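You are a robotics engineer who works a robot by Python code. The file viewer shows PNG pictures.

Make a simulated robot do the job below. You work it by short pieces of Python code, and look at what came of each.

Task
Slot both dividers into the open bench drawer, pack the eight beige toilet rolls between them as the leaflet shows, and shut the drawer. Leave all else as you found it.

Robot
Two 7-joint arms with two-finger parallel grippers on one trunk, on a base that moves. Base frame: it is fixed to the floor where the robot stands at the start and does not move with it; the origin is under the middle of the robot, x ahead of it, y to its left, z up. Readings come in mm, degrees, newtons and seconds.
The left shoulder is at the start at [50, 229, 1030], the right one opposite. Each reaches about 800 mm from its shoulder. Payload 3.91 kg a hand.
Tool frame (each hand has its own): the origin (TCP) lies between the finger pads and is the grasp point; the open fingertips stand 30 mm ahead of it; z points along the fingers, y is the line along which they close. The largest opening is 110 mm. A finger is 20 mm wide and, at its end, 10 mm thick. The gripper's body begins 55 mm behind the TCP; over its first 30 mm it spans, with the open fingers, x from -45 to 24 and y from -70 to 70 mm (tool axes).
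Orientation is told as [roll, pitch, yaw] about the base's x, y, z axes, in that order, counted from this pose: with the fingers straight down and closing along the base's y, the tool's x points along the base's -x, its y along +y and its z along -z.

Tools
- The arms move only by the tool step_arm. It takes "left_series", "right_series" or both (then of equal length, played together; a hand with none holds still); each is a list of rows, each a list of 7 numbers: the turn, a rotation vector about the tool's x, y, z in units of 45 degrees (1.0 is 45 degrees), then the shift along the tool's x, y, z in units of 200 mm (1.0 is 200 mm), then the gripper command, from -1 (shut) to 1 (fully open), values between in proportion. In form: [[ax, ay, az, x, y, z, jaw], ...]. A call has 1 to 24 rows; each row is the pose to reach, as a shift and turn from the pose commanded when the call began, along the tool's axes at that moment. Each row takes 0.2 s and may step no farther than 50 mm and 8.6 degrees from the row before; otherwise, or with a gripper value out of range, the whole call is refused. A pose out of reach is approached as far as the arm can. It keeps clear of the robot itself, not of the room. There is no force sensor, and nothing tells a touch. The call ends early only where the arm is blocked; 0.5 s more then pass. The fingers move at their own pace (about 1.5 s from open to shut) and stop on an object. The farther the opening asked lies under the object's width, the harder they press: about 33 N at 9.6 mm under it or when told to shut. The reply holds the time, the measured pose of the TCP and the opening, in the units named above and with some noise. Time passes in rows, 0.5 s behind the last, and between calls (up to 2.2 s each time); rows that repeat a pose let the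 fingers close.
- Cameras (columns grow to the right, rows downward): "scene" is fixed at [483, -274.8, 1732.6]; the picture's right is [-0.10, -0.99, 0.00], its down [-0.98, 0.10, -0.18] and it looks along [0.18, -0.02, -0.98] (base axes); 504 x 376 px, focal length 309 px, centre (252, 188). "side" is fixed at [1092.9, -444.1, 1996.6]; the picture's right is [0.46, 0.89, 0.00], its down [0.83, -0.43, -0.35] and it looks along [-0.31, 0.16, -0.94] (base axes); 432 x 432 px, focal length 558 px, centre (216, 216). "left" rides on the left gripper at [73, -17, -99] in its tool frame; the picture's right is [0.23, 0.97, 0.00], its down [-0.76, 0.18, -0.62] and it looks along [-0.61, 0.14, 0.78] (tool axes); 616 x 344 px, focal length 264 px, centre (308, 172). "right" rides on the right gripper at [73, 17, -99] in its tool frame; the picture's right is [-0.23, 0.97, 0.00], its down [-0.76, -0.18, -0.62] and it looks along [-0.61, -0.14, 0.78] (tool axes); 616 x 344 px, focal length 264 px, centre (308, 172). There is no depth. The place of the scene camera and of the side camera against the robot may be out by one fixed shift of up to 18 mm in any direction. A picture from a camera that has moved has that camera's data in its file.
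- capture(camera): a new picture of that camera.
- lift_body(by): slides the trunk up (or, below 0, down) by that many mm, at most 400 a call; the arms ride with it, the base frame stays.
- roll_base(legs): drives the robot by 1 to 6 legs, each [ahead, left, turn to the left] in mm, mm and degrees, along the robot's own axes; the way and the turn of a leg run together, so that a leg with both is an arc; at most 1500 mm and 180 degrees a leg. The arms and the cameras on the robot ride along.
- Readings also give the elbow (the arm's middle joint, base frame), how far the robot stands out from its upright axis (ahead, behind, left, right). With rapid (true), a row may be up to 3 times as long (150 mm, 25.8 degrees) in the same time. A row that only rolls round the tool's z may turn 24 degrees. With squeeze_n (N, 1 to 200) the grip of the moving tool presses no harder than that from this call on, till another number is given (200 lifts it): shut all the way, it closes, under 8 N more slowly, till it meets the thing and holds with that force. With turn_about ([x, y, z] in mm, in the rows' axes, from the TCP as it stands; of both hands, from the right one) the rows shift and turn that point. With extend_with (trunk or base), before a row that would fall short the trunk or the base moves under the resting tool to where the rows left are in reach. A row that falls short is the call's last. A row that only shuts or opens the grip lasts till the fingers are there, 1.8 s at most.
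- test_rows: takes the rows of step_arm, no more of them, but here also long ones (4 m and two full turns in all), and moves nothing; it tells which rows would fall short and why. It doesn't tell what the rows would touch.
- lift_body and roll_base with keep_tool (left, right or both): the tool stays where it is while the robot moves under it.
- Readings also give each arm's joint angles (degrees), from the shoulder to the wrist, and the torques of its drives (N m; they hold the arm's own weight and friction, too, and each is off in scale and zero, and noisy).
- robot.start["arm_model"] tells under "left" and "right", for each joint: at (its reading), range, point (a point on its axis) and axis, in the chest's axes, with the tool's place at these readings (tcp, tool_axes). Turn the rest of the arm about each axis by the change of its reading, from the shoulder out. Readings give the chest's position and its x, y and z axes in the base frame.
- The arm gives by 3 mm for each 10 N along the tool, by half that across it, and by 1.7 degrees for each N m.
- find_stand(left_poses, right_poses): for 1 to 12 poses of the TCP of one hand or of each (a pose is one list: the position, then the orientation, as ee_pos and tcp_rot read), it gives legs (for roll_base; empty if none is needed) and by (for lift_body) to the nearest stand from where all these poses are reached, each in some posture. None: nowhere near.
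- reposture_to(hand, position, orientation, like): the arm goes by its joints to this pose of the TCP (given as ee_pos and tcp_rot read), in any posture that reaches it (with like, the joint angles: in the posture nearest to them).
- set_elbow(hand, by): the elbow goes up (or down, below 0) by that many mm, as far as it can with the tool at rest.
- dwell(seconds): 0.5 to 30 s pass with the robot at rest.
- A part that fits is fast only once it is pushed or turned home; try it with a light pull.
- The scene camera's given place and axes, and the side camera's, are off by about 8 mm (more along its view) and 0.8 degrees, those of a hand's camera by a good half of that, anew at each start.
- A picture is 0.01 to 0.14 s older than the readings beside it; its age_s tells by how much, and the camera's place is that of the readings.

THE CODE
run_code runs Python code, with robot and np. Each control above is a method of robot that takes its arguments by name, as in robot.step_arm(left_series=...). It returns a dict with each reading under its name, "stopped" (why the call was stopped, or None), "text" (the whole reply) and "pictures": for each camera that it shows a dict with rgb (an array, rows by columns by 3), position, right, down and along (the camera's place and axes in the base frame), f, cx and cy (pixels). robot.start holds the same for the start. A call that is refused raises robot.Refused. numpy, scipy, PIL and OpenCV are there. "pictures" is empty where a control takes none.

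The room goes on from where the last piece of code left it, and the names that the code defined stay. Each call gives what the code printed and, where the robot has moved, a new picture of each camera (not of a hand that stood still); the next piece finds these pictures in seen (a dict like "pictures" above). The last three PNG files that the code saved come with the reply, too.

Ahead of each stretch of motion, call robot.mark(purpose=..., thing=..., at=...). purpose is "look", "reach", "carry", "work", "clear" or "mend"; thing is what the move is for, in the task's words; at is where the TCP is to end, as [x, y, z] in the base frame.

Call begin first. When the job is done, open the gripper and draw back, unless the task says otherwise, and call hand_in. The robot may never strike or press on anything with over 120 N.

Request:
begin()

```text
The code runs in /workdir/runs/start0.
time_s: 0.0
left_ee_pos: [519.5, -21.6, 938.6]
left_tcp_rot: [0.1, 0.1, 0.1]
left_grip_width: 110.0
left_joint angles: [83.7, -2.0, -57.7, 62.7, 67.9, -115.2, 58.0]
left_joint torques: [15.27, -2.15, 4.69, 2.66, 0.13, -0.31, 0.22]
left_elbow: [357.9, 203.5, 1009.3]
right_ee_pos: [340.9, -465.1, 912.3]
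right_tcp_rot: [-0.1, 0.0, -0.1]
right_grip_width: 110.2
right_joint angles: [-3.4, 83.6, 21.8, 110.4, 90.3, -109.4, 19.0]
right_joint torques: [5.45, 11.17, 5.18, -0.54, -0.03, 0.01, -0.02]
right_elbow: [65.5, -535.5, 1001.4]
trunk travel left (down, up): [-250.0, 253.0]
robot x, y, heading: [-0.4, -2.5, 0.1]
stands out: [567.0, 295.0, 295.0, 598.0]
chest position: [-0.6, -0.2, 1029.7]
chest axes: [[1.0, 0.0, 0.0], [0.0, 1.0, 0.0], [0.0, 0.0, 1.0]]
at 0 s; pictures: scene, right, left, side
```

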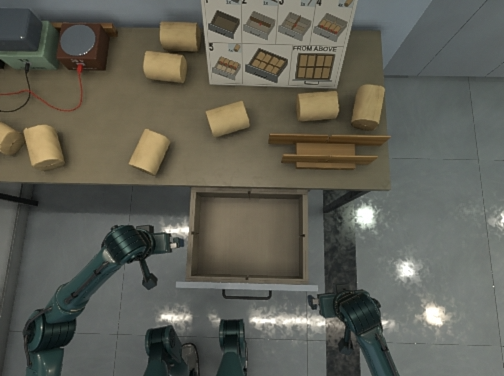

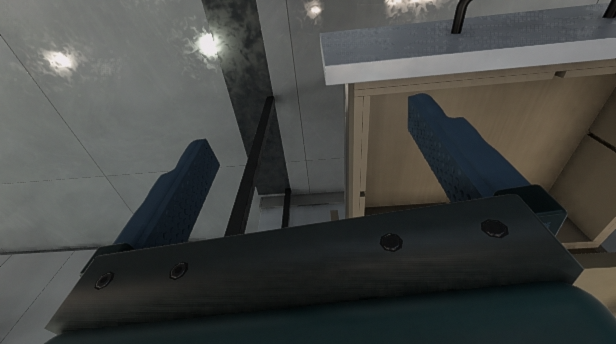

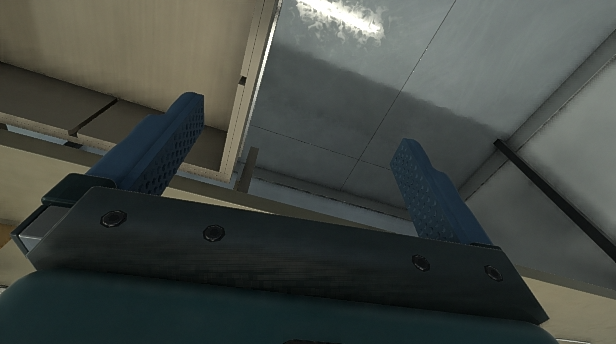

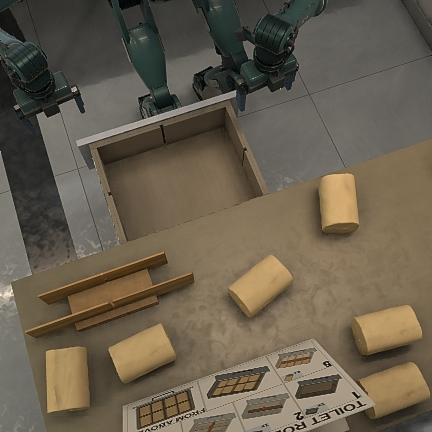

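```python
from PIL import Image
import json
print(robot.start.keys())
print(robot.start['text'][:3000])
print(json.dumps(robot.start['arm_model'],default=str)[:4000])
P=robot.start['pictures']
for k,v in P.items():
    print(k,{a:(b if a!='rgb' else b.shape) for a,b in v.items()})
def crop(pic,box,s,name):
    im=Image.fromarray(pic['rgb']).crop(box)
    im=im.resize((int(im.width*s),int(im.height*s)),Image.BICUBIC); im.save(name); return im
crop(P['scene'],(195,0,365,95),7,'a.png')
crop(P['side'],(110,325,385,432),5,'b.png').rotate(180).save('b.png')
crop(P['scene'],(0,0,504,376),3,'c.png')
```

```text
dict_keys(['stopped', 'text', 'time_s', 'left_ee_pos', 'left_tcp_rot', 'left_grip_width', 'left_joint angles', 'left_joint torques', 'left_elbow', 'right_ee_pos', 'right_tcp_rot', 'right_grip_width', 'right_joint angles', 'right_joint torques', 'right_elbow', 'trunk travel left (down, up)', 'robot x, y, heading', 'stands out', 'chest position', 'chest axes', 'pictures', 'arm_model'])
time_s: 0.0
left_ee_pos: [519.5, -21.6, 938.6]
left_tcp_rot: [0.1, 0.1, 0.1]
left_grip_width: 110.0
left_joint angles: [83.7, -2.0, -57.7, 62.7, 67.9, -115.2, 58.0]
left_joint torques: [15.27, -2.15, 4.69, 2.66, 0.13, -0.31, 0.22]
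left_elbow: [357.9, 203.5, 1009.3]
right_ee_pos: [340.9, -465.1, 912.3]
right_tcp_rot: [-0.1, 0.0, -0.1]
right_grip_width: 110.2
right_joint angles: [-3.4, 83.6, 21.8, 110.4, 90.3, -109.4, 19.0]
right_joint torques: [5.45, 11.17, 5.18, -0.54, -0.03, 0.01, -0.02]
right_elbow: [65.5, -535.5, 1001.4]
trunk travel left (down, up): [-250.0, 253.0]
robot x, y, heading: [-0.4, -2.5, 0.1]
stands out: [567.0, 295.0, 295.0, 598.0]
chest position: [-0.6, -0.2, 1029.7]
chest axes: [[1.0, 0.0, 0.0], [0.0, 1.0, 0.0], [0.0, 0.0, 1.0]]
{"left": {"at": [83.74, -2.02, -57.73, 62.73, 67.87, -115.17, 58.03], "range": [[-66.0, 170.0], [-23.0, 147.0], [-147.0, 147.0], [2.0, 144.0], [-164.0, 164.0], [-115.0, 115.0], [-172.0, 172.0]], "point": [[50.0, 164.6, 0.0], [50.0, 229.0, 0.0], [142.4, 225.7, -10.1], [358.5, 201.2, -23.1], [422.1, 134.6, 10.8], [520.1, -21.9, 97.4], [520.1, -21.9, 42.4]], "axis": [[0.0, -1.0, 0.0], [0.1091, 0.0, 0.994], [-0.9934, 0.0353, 0.109], [-0.111, -0.5336, -0.8384], [-0.4806, 0.7673, -0.4247], [-0.8476, -0.5306, 0.0005], [0.0008, -0.0003, 1.0]], "slides": [false, false, false, false, false, false, false], "tcp": [520.0, -21.8, -92.6], "tool_axes": [[-1.0, -0.0014, 0.0008], [-0.0014, 1.0, 0.0003], [-0.0008, 0.0003, -1.0]]}, "right": {"at": [-3.44, 83.6, 21.82, 110.36, 90.27, -109.39, 18.98], "range": [[-66.0, 170.0], [-23.0, 147.0], [-147.0, 147.0], [2.0, 144.0], [-164.0, 164.0], [-115.0, 115.0], [-172.0, 172.0]], "point": [[50.0, -164.6, 0.0], [50.0, -229.0, 0.0], [49.4, -321.4, -10.4], [66.9, -537.9, -28.2], [159.0, -527.4, 3.7], [341.0, -464.8, 71.5], [341.0, -464.8, 16.5]], "axis": [[0.0, -1.0, 0.0], [-0.9982, 0.0, 0.06], [-0.0067, -0.9938, -0.1113], [-0.3156, -0.1035, 0.9432], [0.8919, 0.3069, 0.3321], [0.3253, -0.9456, 0.0], [0.0002, 0.0, -1.0]], "slides": [false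, false, false, false, false, false, false], "tcp": [341.0, -464.8, -118.5], "tool_axes": [[-1.0, -0.0001, -0.0002], [-0.0001, 1.0, 0.0], [0.0002, 0.0, -1.0]]}}
scene {'position': array([ 483. , -274.8, 1732.6]), 'right': array([-0.1025, -0.9947,  0.    ]), 'down': array([-0.9778,  0.1008, -0.184 ]), 'along': array([ 0.183 , -0.0189, -0.9829]), 'f': 308.9, 'cx': 252.0, 'cy': 188.0, 'age_s': 0.02, 'rgb': (376, 504, 3)}
right {'position': array([ 267. , -448. , 1010.6]), 'right': array([ 0.227 ,  0.9739, -0.0017]), 'down': array([ 0.7618, -0.1764,  0.6232]), 'along': array([ 0.6067, -0.1427, -0.782 ]), 'f': 264.2, 'cx': 308.0, 'cy': 172.0, 'age_s': 0.036, 'rgb': (344, 616, 3)}
left {'position': array([ 446.8,  -38.8, 1035.8]), 'right': array([-2.296e-01,  9.733e-01,  8.000e-04]), 'down': array([0.7619, 0.1792, 0.6224]), 'along': array([ 0.6057,  0.1435, -0.7827]), 'f': 264.2, 'cx': 308.0, 'cy': 172.0, 'age_s': 0.037, 'rgb': (344, 616, 3)}
side {'position': array([1092.9, -444.1, 1996.6]), 'right': array([0.4611, 0.8874, 0.    ]), 'down': array([ 0.8303, -0.4314, -0.3529]), 'along': array([-0.3131,  0.1627, -0.9357]), 'f': 558.0, 'cx': 216.0, 'cy': 216.0, 'age_s': 0.026, 'rgb': (432, 432, 3)}
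at 0 s; pictures: a.png, b.png, c.png
```

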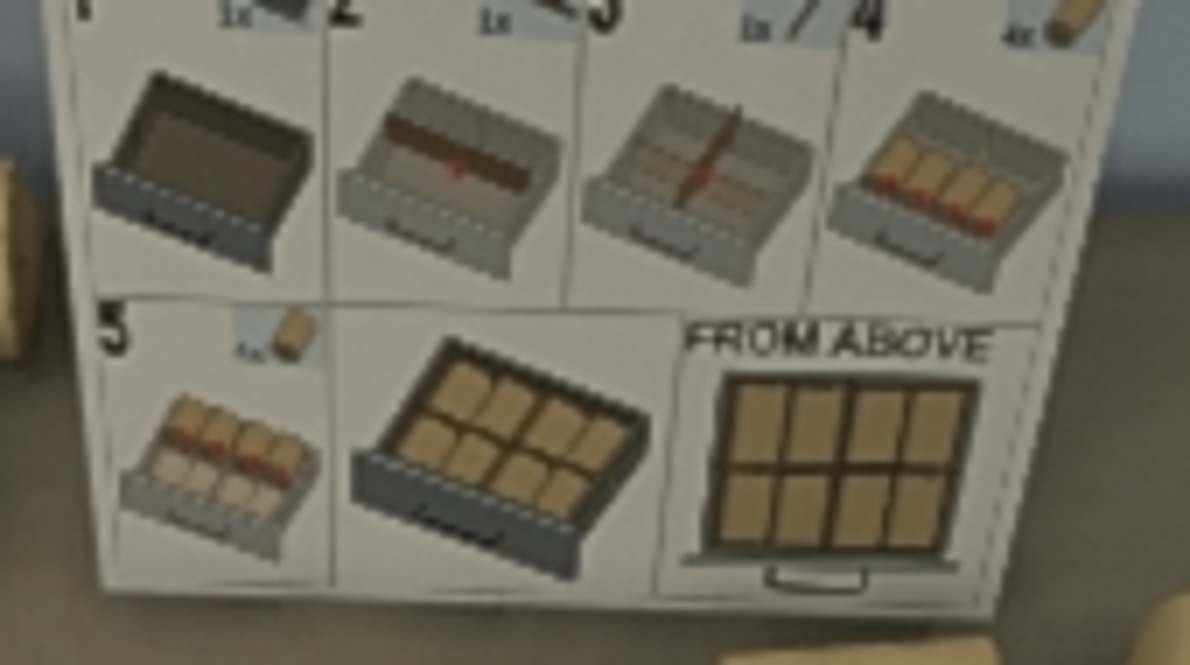

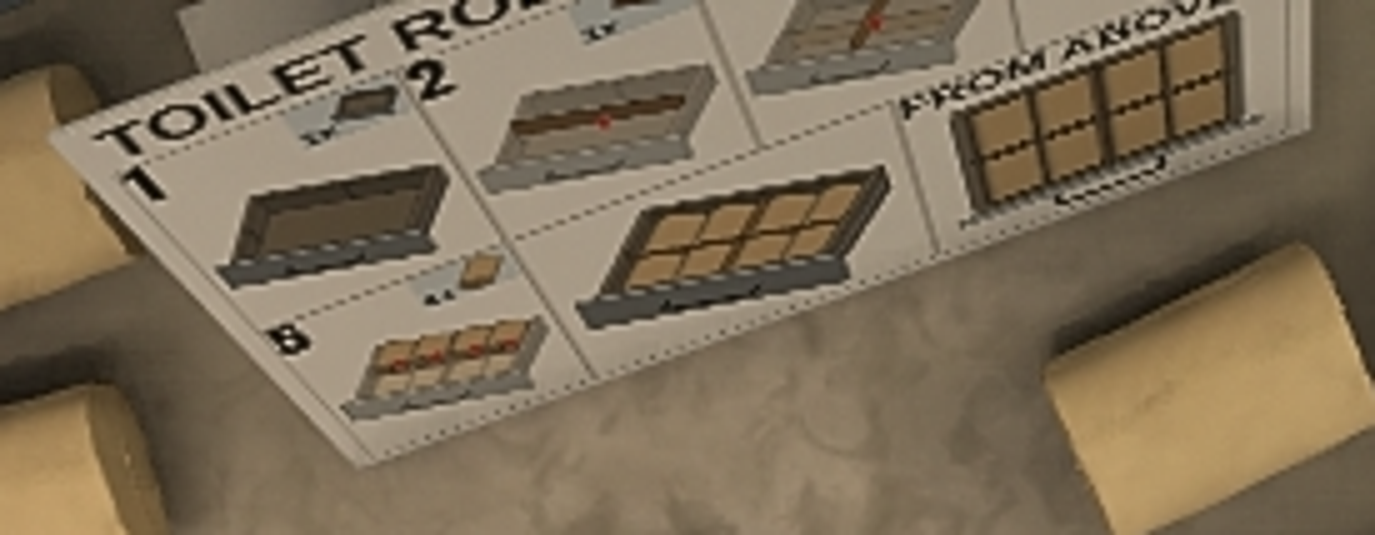

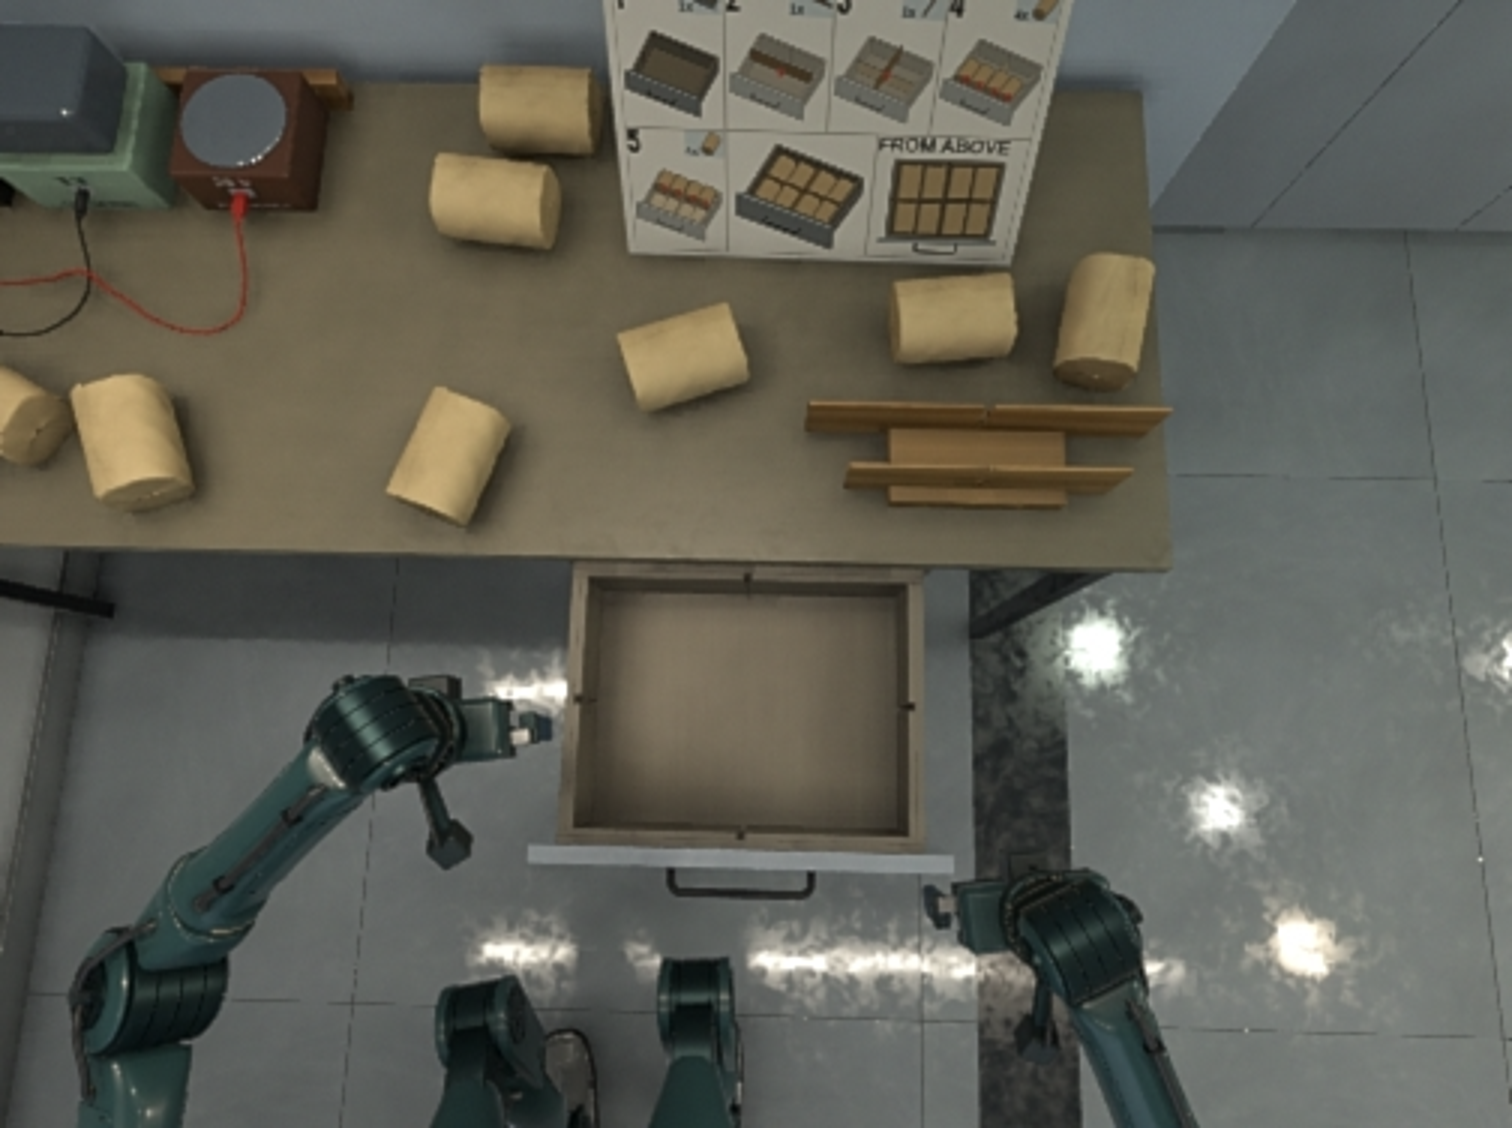

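```python
def avg(cam,n=8):
    acc=None
    for i in range(n):
        r=robot.capture(camera=cam); p=r['pictures'][cam]
        acc=p['rgb'].astype(float) if acc is None else acc+p['rgb']
    p=dict(p); p['rgb']=(acc/n).round().astype(np.uint8); return p
S0=avg('scene'); D0=avg('side'); L0=avg('left',4); R0=avg('right',4)
from PIL import ImageDraw
def crop(pic,box,s,name,grid=10,gain=1.0):
    im=Image.fromarray(np.clip(pic['rgb']*gain,0,255).astype(np.uint8)).crop(box)
    im=im.resize((int(im.width*s),int(im.height*s)),Image.BICUBIC)
    d=ImageDraw.Draw(im)
    if grid:
        for x in range((box[0]//grid+1)*grid,box[2],grid):
            d.line([((x-box[0])*s,0),((x-box[0])*s,8)],fill=(255,255,0)); d.text(((x-box[0])*s+2,8),str(x),fill=(255,255,0))
        for y in range((box[1]//grid+1)*grid,box[3],grid):
            d.line([(0,(y-box[1])*s),(8,(y-box[1])*s)],fill=(255,255,0)); d.text((10,(y-box[1])*s-5),str(y),fill=(255,255,0))
    im.save(name); return im
crop(S0,(260,75,400,195),10,'a.png',gain=1.3)
crop(D0,(10,230,210,420),7,'b.png',gain=1.3)
crop(S0,(170,180,325,305),10,'c.png',gain=1.3)
print(robot.capture(camera='scene')['text'])
```

```text
taken
at 0 s; pictures: a.png, b.png, c.png
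```

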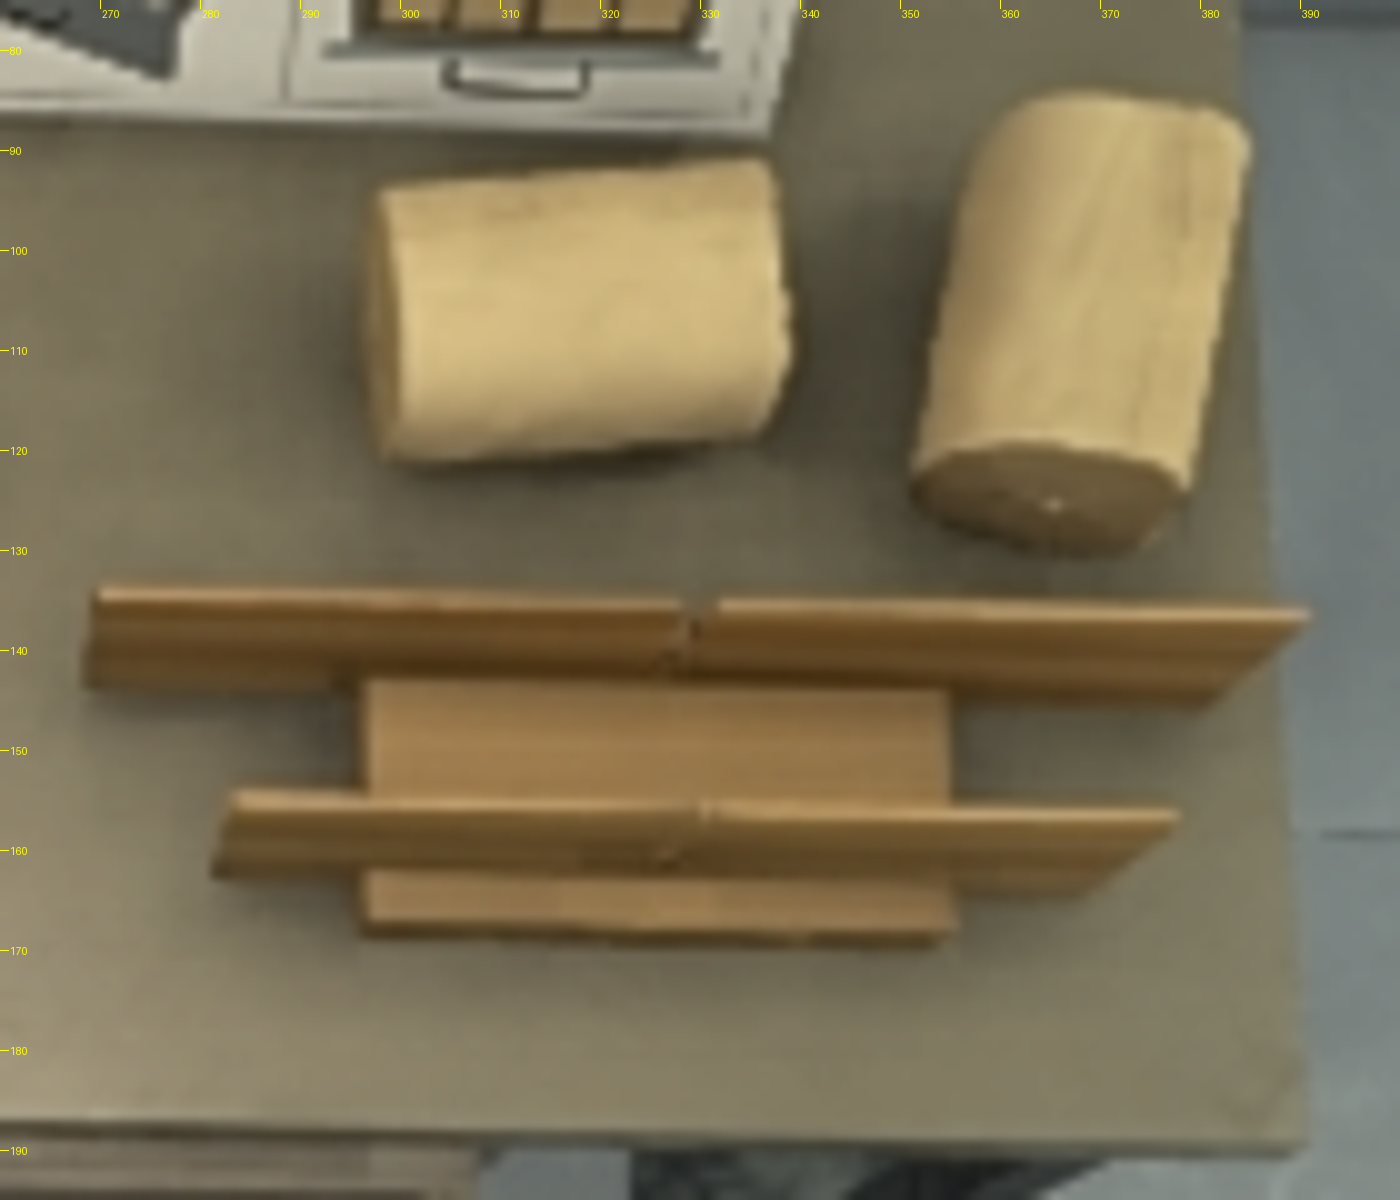

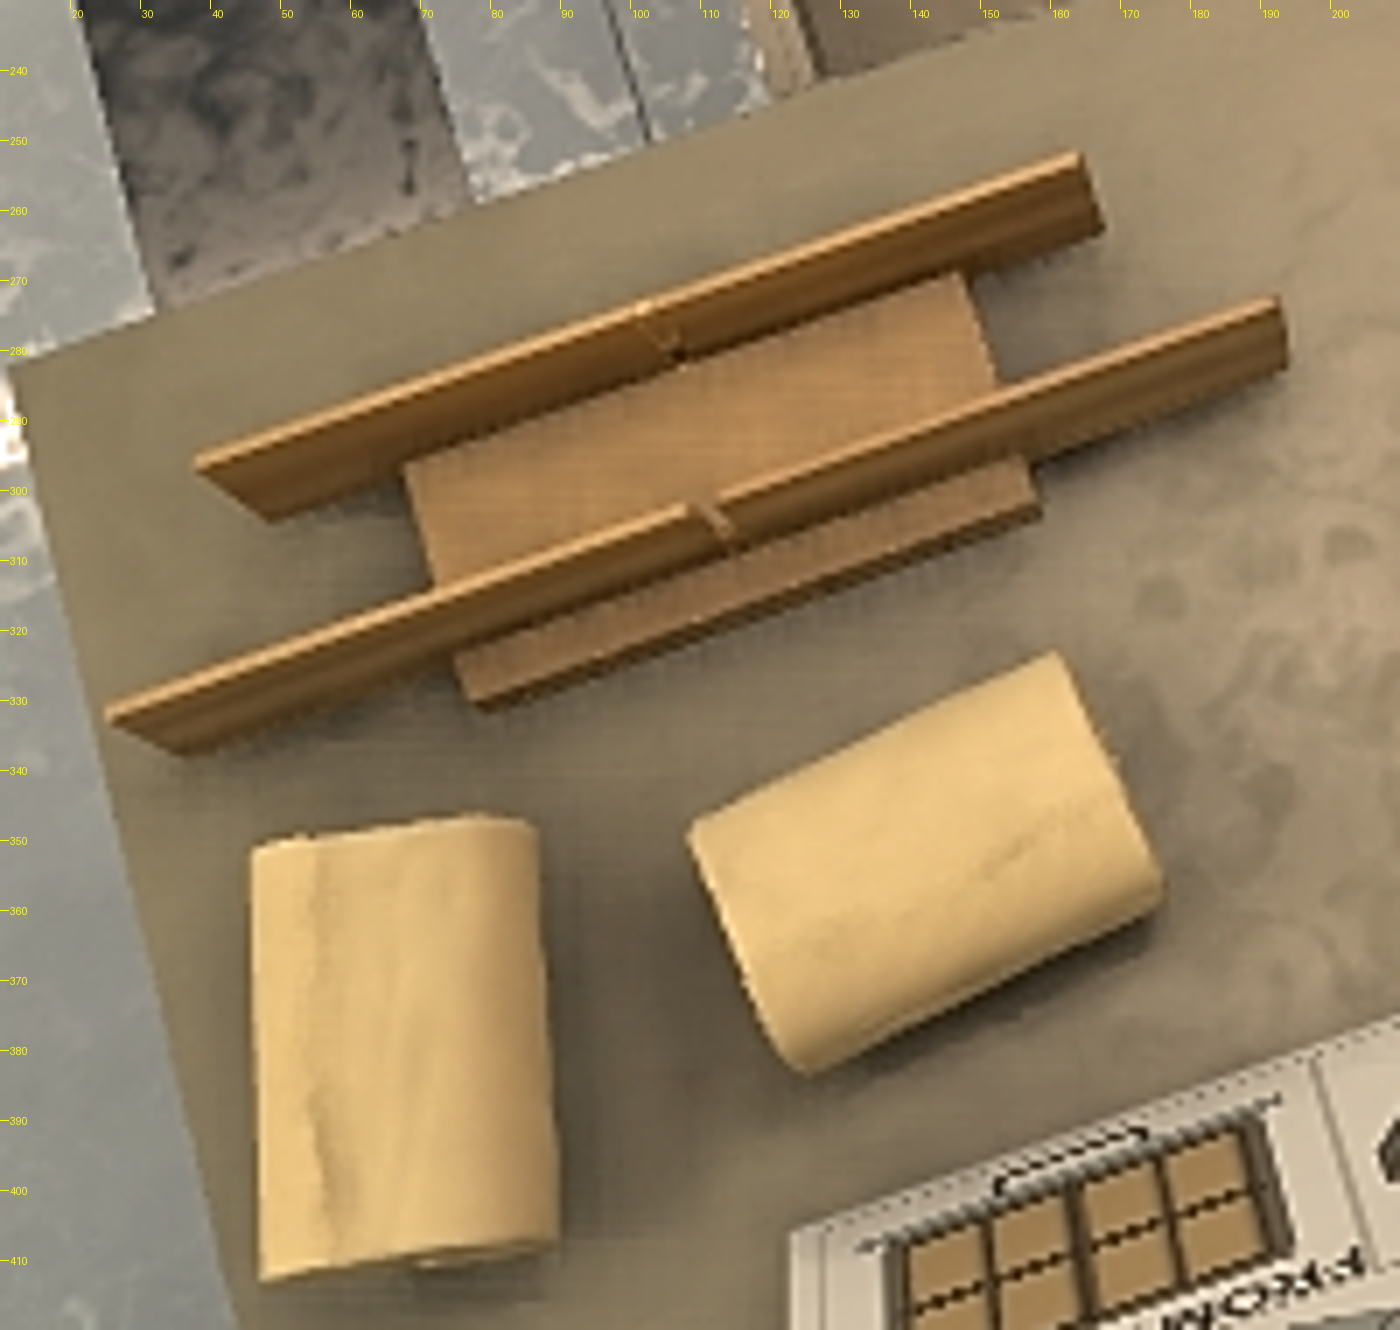

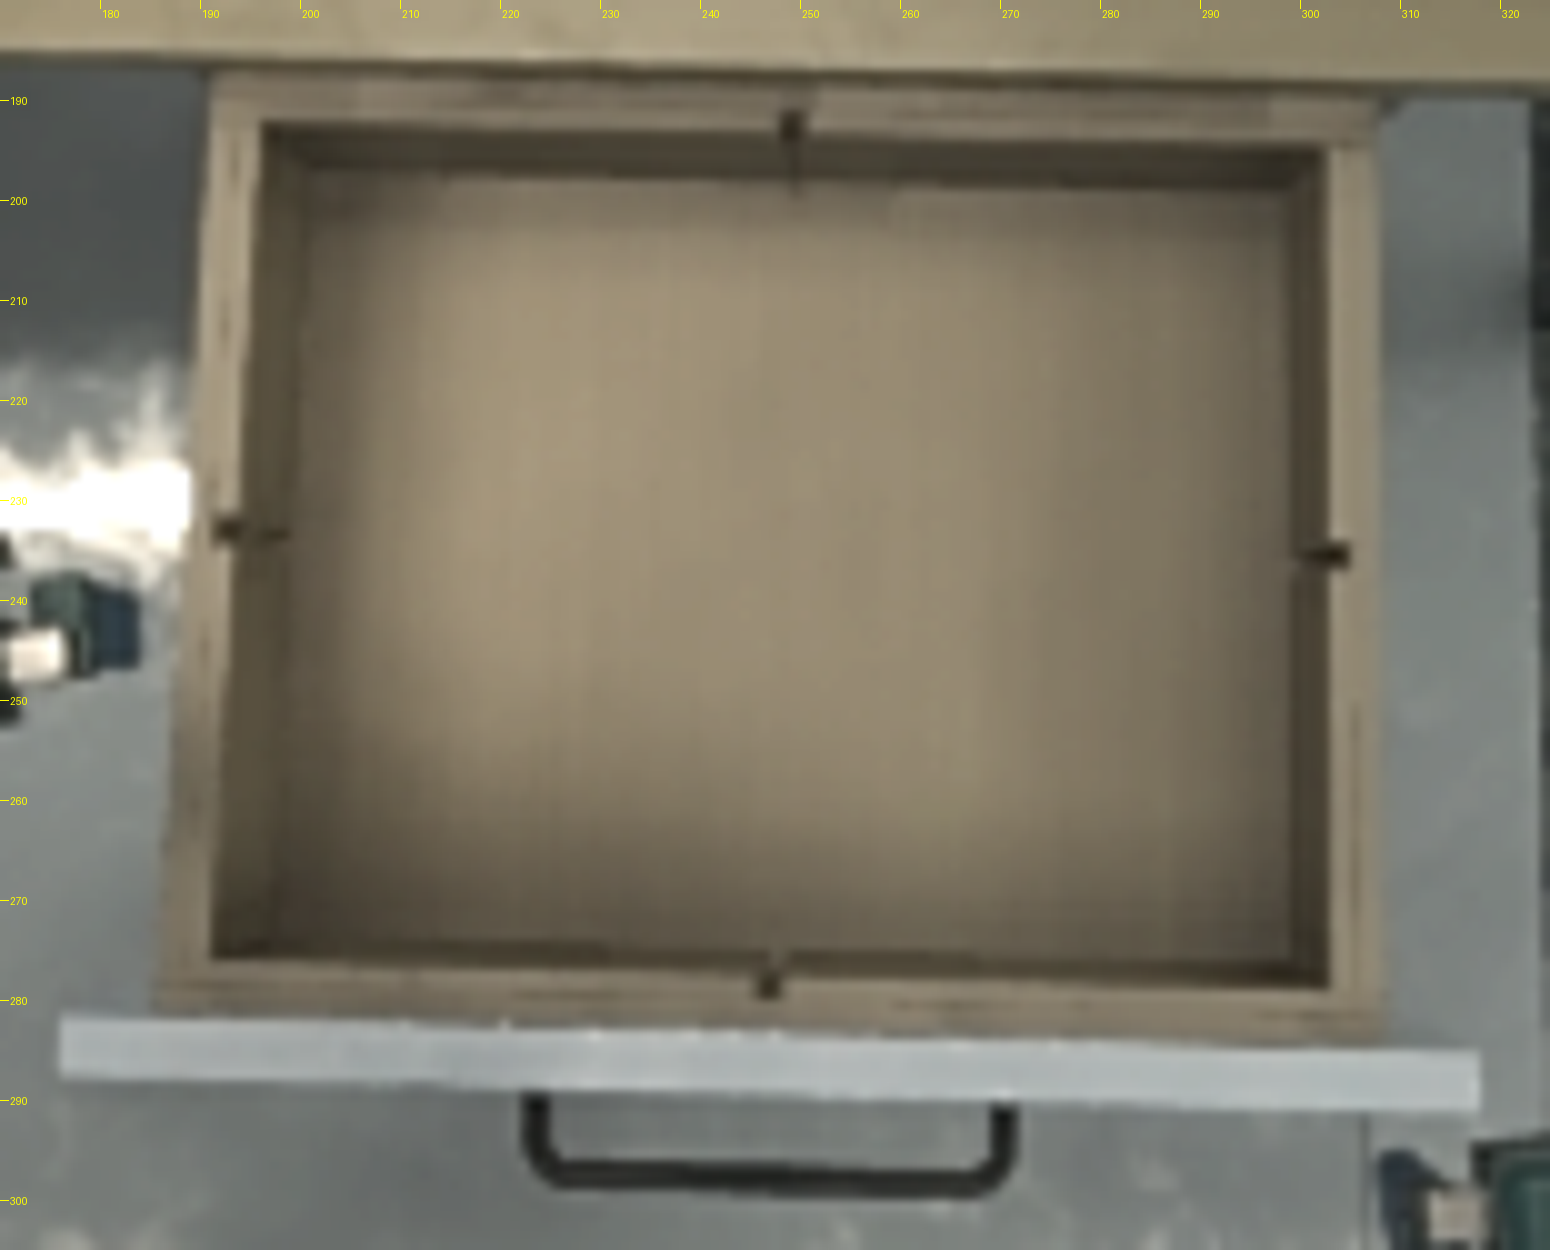

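```python
crop(D0,(65,80,285,255),7,'a.png',gain=1.3)
crop(R0,(300,0,616,280),5,'b.png',gain=1.8,grid=20)
crop(L0,(0,0,320,280),5,'c.png',gain=1.6,grid=20)
```

```text
at 0 s; pictures: a.png, b.png, c.png
```

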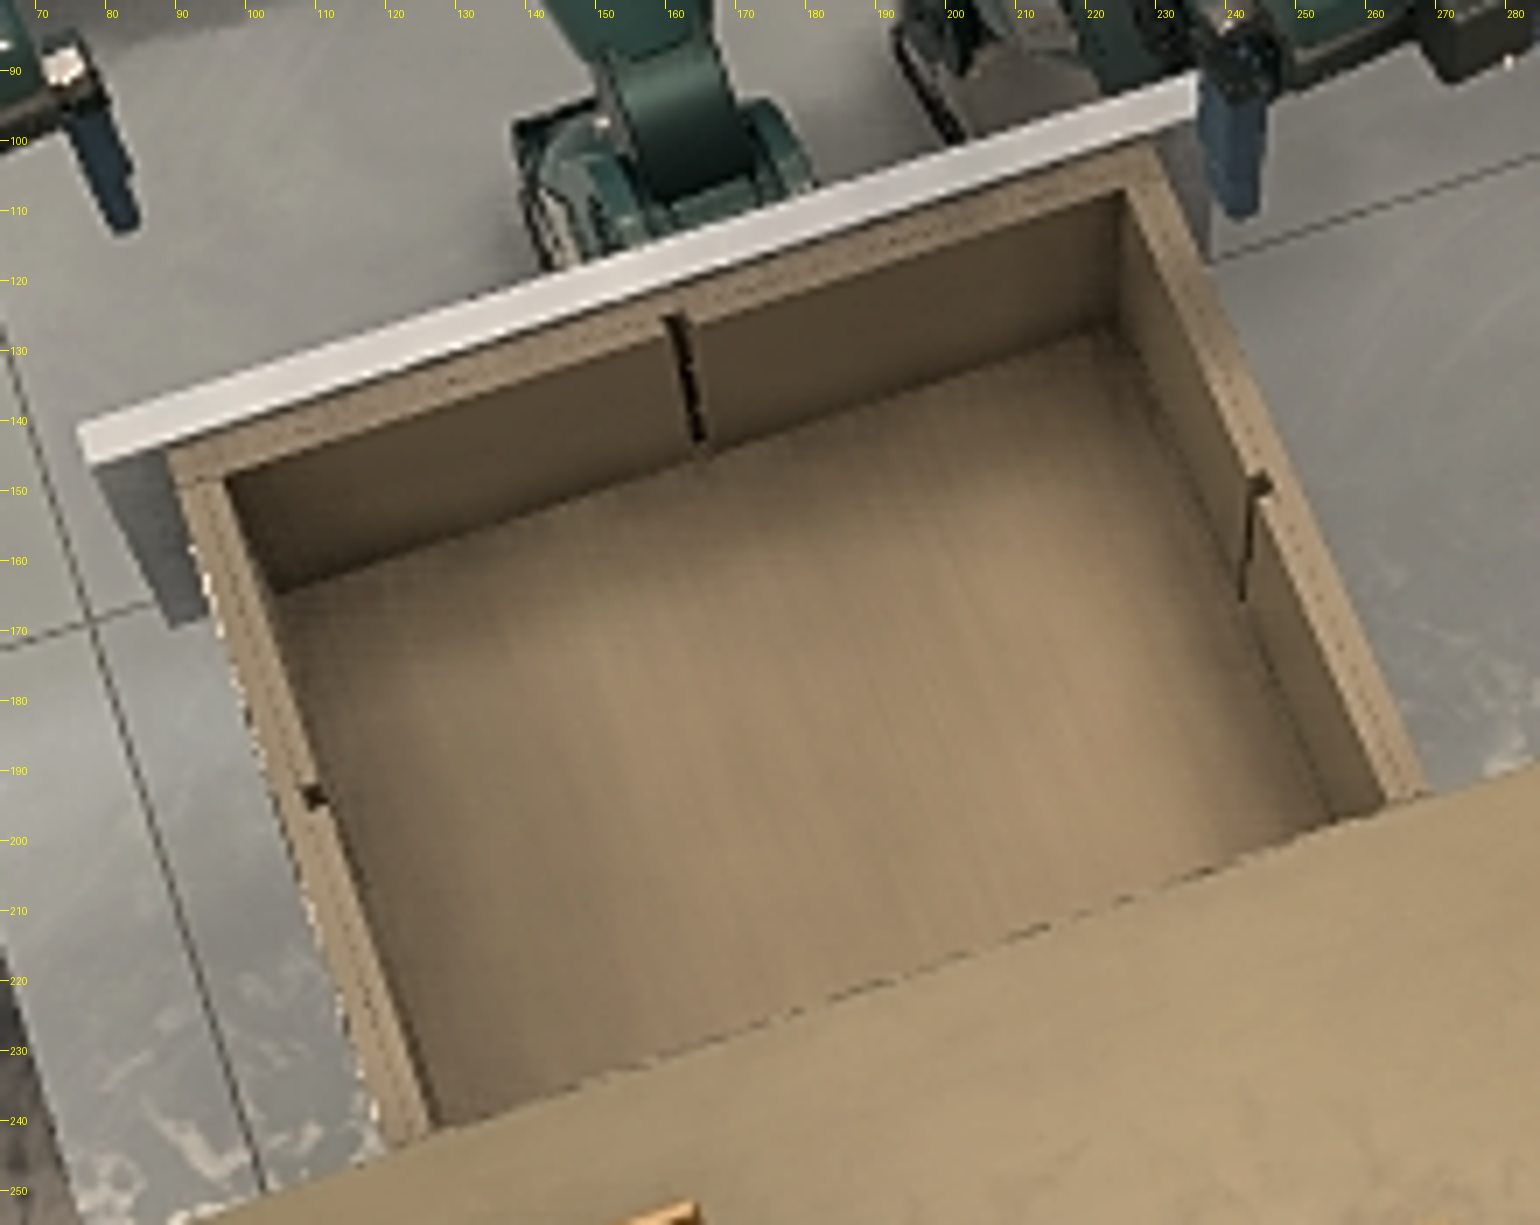

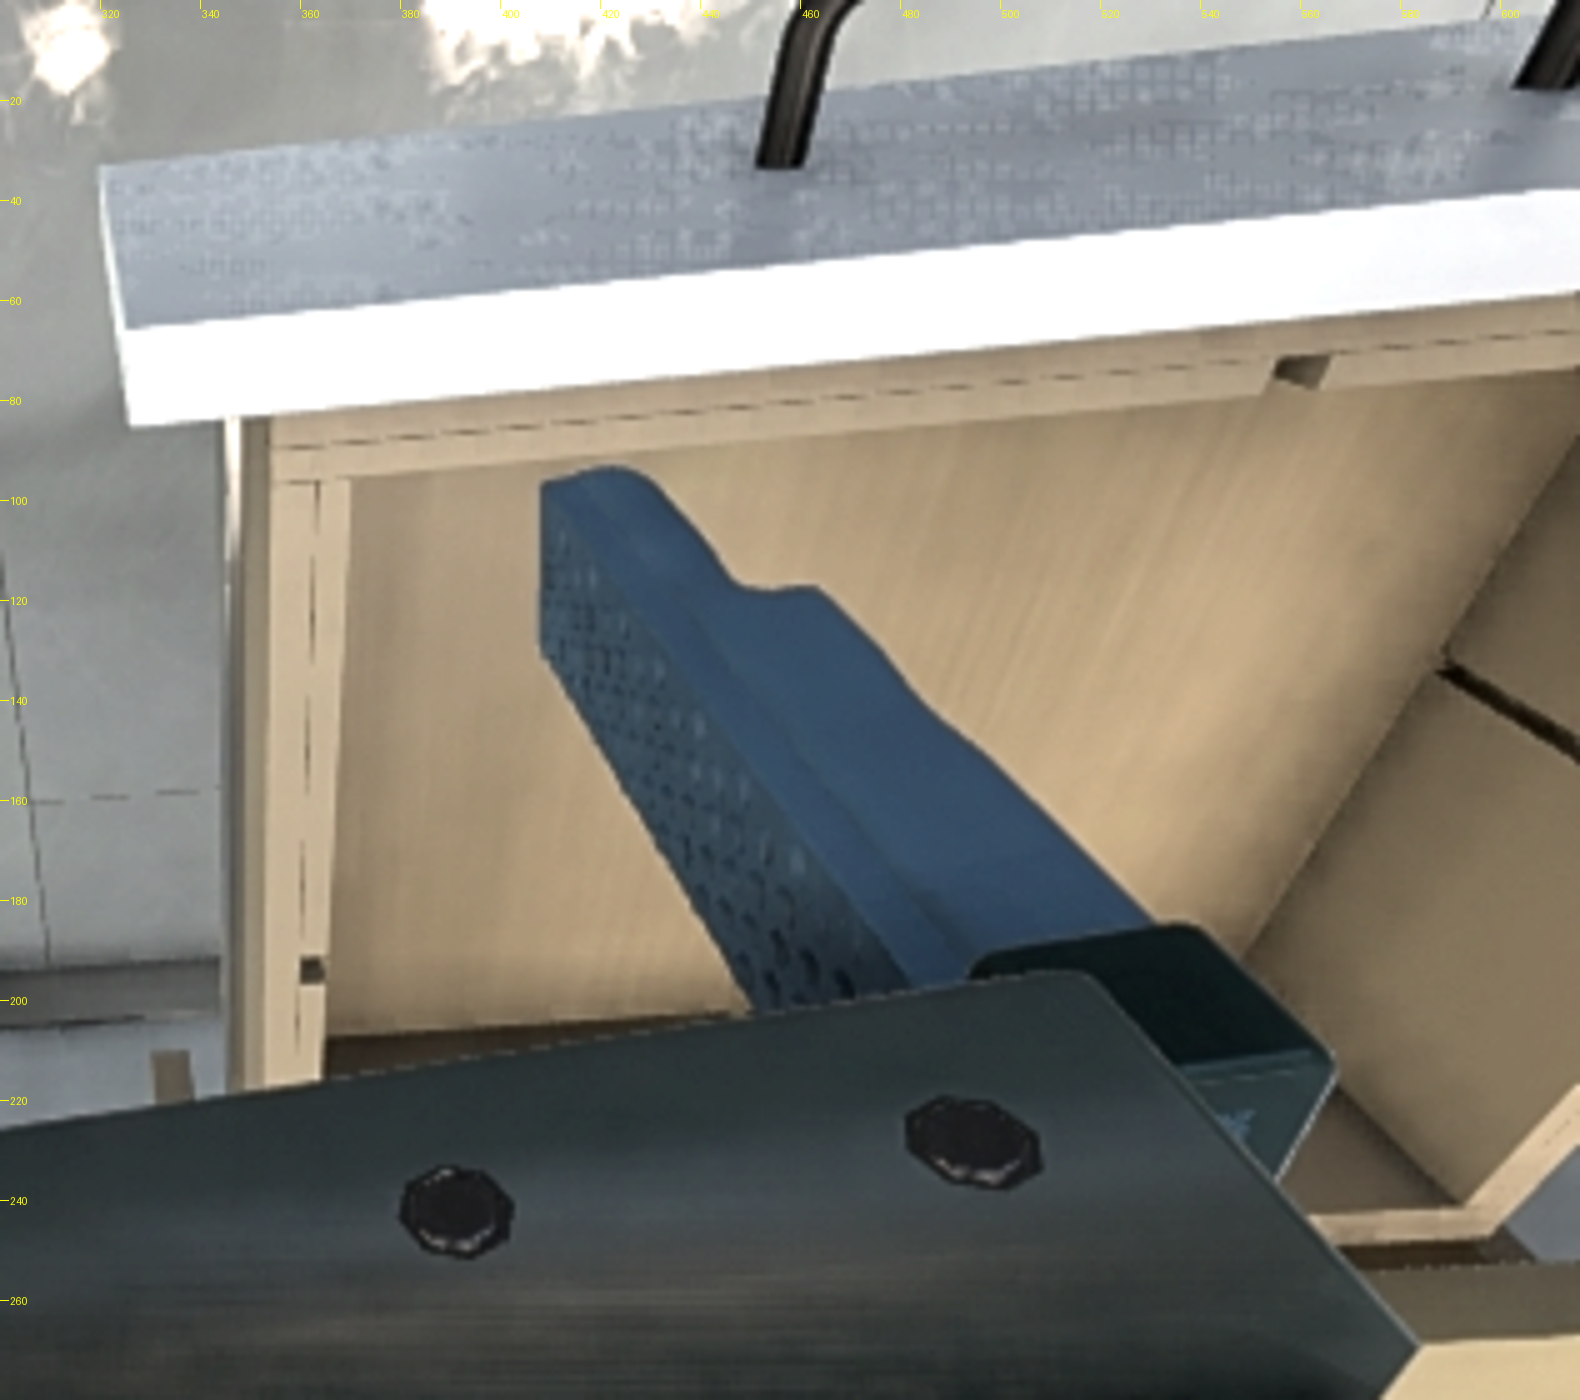

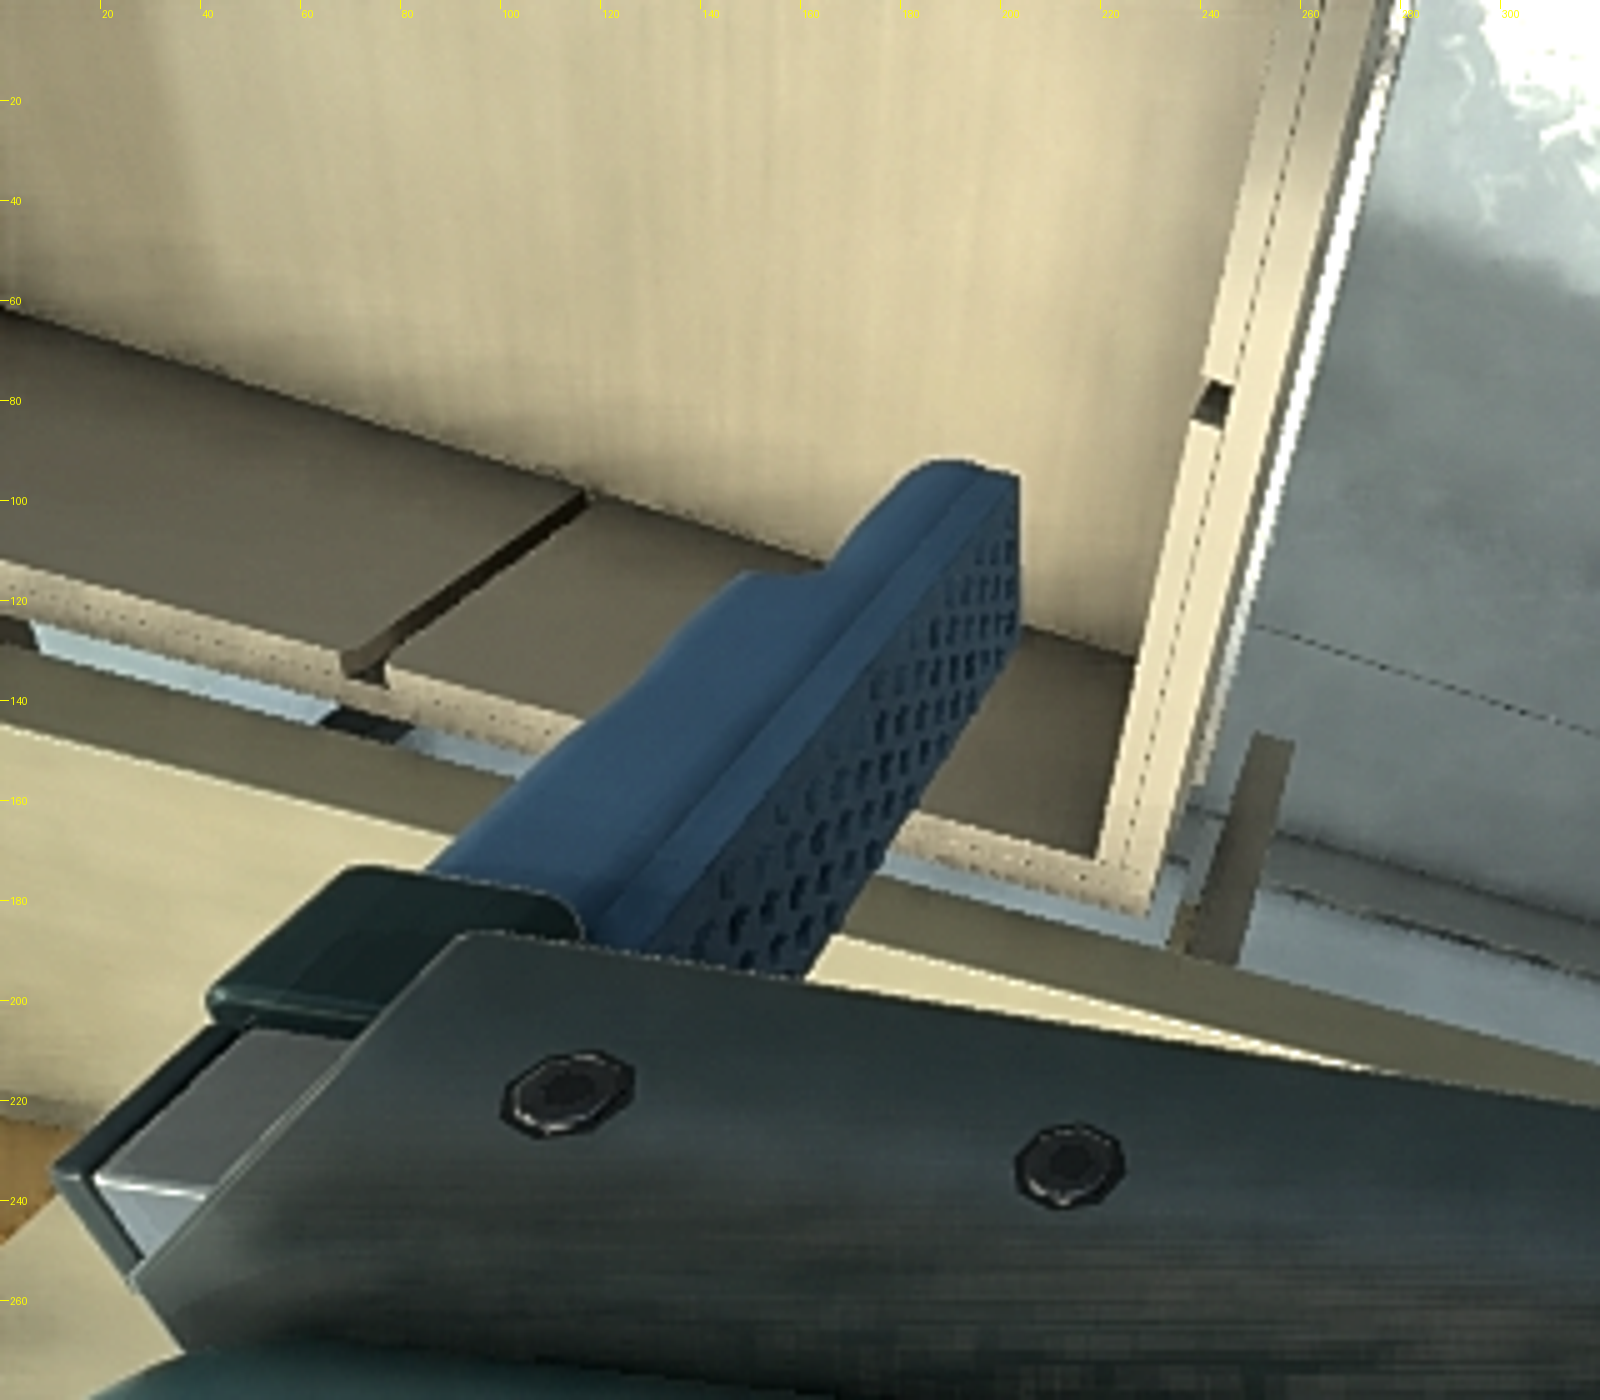

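```python
from scipy.spatial.transform import Rotation as Rot
from scipy.optimize import least_squares
def camR(p): 
    M=np.array([p['right'],p['down'],p['along']]).T
    u,s,vt=np.linalg.svd(M); return u@vt
def proj(p,X):
    c=(np.asarray(X,float)-p['position'])@camR(p)
    return np.stack([p['cx']+p['f']*c[...,0]/c[...,2],p['cy']+p['f']*c[...,1]/c[...,2]],-1)
def ray(p,uv):
    d=camR(p)@np.array([(uv[0]-p['cx'])/p['f'],(uv[1]-p['cy'])/p['f'],1]); return d/np.linalg.norm(d)
def onz(p,uv,z):
    d=ray(p,uv); return p['position']+d*(z-p['position'][2])/d[2]
def tri(obs):
    A=np.zeros((3,3));b=np.zeros(3)
    for p,uv in obs:
        d=ray(p,uv);M=np.eye(3)-np.outer(d,d);A+=M;b+=M@p['position']
    X=np.linalg.solve(A,b); return X,[np.round(proj(p,X)-uv,1) for p,uv in obs]
R0t=np.array([[-1,0,0],[0,1,0],[0,0,-1.]])
def toolR(rpy): return Rot.from_euler('xyz',rpy,degrees=True).as_matrix()@R0t
def adj(p,d):
    q=dict(p); Rm=camR(p)@Rot.from_rotvec(np.radians(d[3:6])).as_matrix()
    q['position']=p['position']+camR(p)@d[:3]; q['right'],q['down'],q['along']=Rm.T; return q
obs={
'S':dict(BL=(196.2,192.3),BR=(302.7,194.7),FL=(191.1,275.8),FR=(302.9,278.9),gB=(249.2,192.5),gF=(246.8,278.7),gL=(192.8,232.8),gR=(303.8,235.4),pRn=(318,291),pRb=(317.9,285.1),pLn=(176,287.7),
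   lL=(269.7,134.4),lR=(391,136.4),sL=(283.3,154.8),sR=(378,156.5),lLb=(268.3,143.7),lRb=(380.8,145.9),sLb=(281.1,162.7),sRb=(368,164.7),T=(390.8,189.2)),
'D':dict(FR=(97.3,148.4),FL=(225.9,107),FRb=(104.3,165.1),FLb=(224.6,125.7),gF=(161.9,125.7),gR=(109.9,193.7),gL=(244.7,149.4),gLb=(242.3,166),pRn=(75.9,141.1),pRb=(77.9,146.6),
   lL=(192.4,272.7),lR=(25.1,332.3),sL=(164.3,252.4),sR=(37.7,296.3),lLb=(194,282.4),lRb=(36.4,338.1),sLb=(167.9,263),sRb=(48.7,304.7),T=(11.4,282.6)),
'R':dict(FR=(370,95.8),gF=(559.6,74.6),gR=(362.6,193.8),gLb=(588.6,133.6),BL=(592.4,240.8),pRn=(325.2,65.8),pRb=(326.2,85.4)),
'L':dict(gL=(242.6,80.6),BL=(219.4,171.6),gB=(72.8,134),gBb=(117.2,98.6))}
cams=dict(S=S0,D=D0,R=R0,L=L0)
for n in sorted({k for o in obs.values() for k in o}):
    o=[(cams[c],obs[c][n]) for c in obs if n in obs[c]]
    if len(o)>1:
        X,e=tri(o); print(n,X.round(1),e)
st=robot.start
for h,c in (('left',L0),('right',R0)):
    Rt=toolR(st[h+'_tcp_rot']);p=np.array(st[h+'_ee_pos'])
    for y in (-55,55):
        for x in (-10,10):
            X=p+Rt@[x,y,30]; print(h,x,y,proj(c,X).round(1),proj(S0,X).round(1),proj(D0,X).round(1))
crop(R0,(100,80,250,260),8,'a.png',gain=1.8,grid=10)
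crop(L0,(370,110,520,270),8,'b.png',gain=1.6,grid=10)
crop(D0,(0,0,320,130),5,'c.png',gain=1.6,grid=10)
```

```text
BL [ 674.3 -109.7  767.4] [array([-2.1, -2. ]), array([ 2.5, -1.6]), array([-6.4, -4.6])]
FL [412.6 -69.3 735.9] [array([-2.4, -0.2]), array([-2.7,  0.9])]
FR [ 377.6 -412.8  761.4] [array([-2.1, -2.7]), array([-3. , -1.5]), array([-0.5, -3.2])]
T [ 614.  -716.3  784.2] [array([-2.5, -0.6]), array([-3.4, -0.2])]
gB [ 657.6 -277.6  762.6] [array([-2. , -2.2]), array([-6.4, -6.9])]
gF [ 395.5 -243.4  764.3] [array([-2.1, -2.6]), array([-2.9, -1.4]), array([-1.2, -3. ])]
gL [551.1 -86.9 756.4] [array([-2.6, -2.7]), array([-1.7, -0.3]), array([-2.8, -7.6])]
gLb [555.8 -87.4 667.8] [array([-0.1,  0.3]), array([ 0.8, -0.2])]
gR [ 505.5 -433.4  763.4] [array([-1.8, -2.2]), array([-2.8, -1.5]), array([-0.5, -2.1])]
lL [ 801.7 -354.7  863.2] [array([-1.9, -0.3]), array([-2.7,  0.5])]
lLb [ 801.6 -354.7  778.8] [array([-1.8, -0.3]), array([-2.6,  0.5])]
lR [ 757.2 -707.5  868.4] [array([-2.1, -0.4]), array([-3.1, -0. ])]
lRb [ 755.3 -710.1  786.2] [array([-2.2, -0.4]), array([-3.3,  0. ])]
pRb [ 355.5 -453.3  768.8] [array([-2.4, -2.5]), array([-2.9, -1.4]), array([-1.6, -2.7])]
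pRn [ 338.5 -451.4  767.5] [array([-2.4, -2.5]), array([-2.7, -1.5]), array([-2.2, -2.8])]
sL [ 734.9 -387.3  864.3] [array([-1.8, -0.3]), array([-2.5,  0.4])]
sLb [ 734.3 -387.5  780.1] [array([-2. , -0.4]), array([-2.9,  0.4])]
sR [ 700.5 -658.4  869.4] [array([-2.1, -0.4]), array([-2.9, -0. ])]
sRb [ 699.  -660.5  782.8] [array([-2.1, -0.4]), array([-3.1,  0. ])]
left -10 -55 [205.8 130. ] [175.4 235.8] [245.5 108.2]
left 10 -55 [205.6  95.7] [175.9 243.5] [241.3 101.4]
left -10 55 [392.8 166.6] [133.6 240.2] [287.9  88.8]
left 10 55 [407.9 138.9] [133.9 247.9] [283.5  82.1]
right -10 -55 [224.4 166.6] [349.5 286.8] [ 34.9 132. ]
right 10 -55 [209.7 139.1] [350.7 294.6] [ 31.8 125.1]
right -10 55 [409.6 130.9] [308.2 291.1] [ 80.1 112.6]
right 10 55 [409.9  97.1] [309.2 299.1] [ 76.7 105.9]
at 0 s; pictures: a.png, b.png, c.png
```

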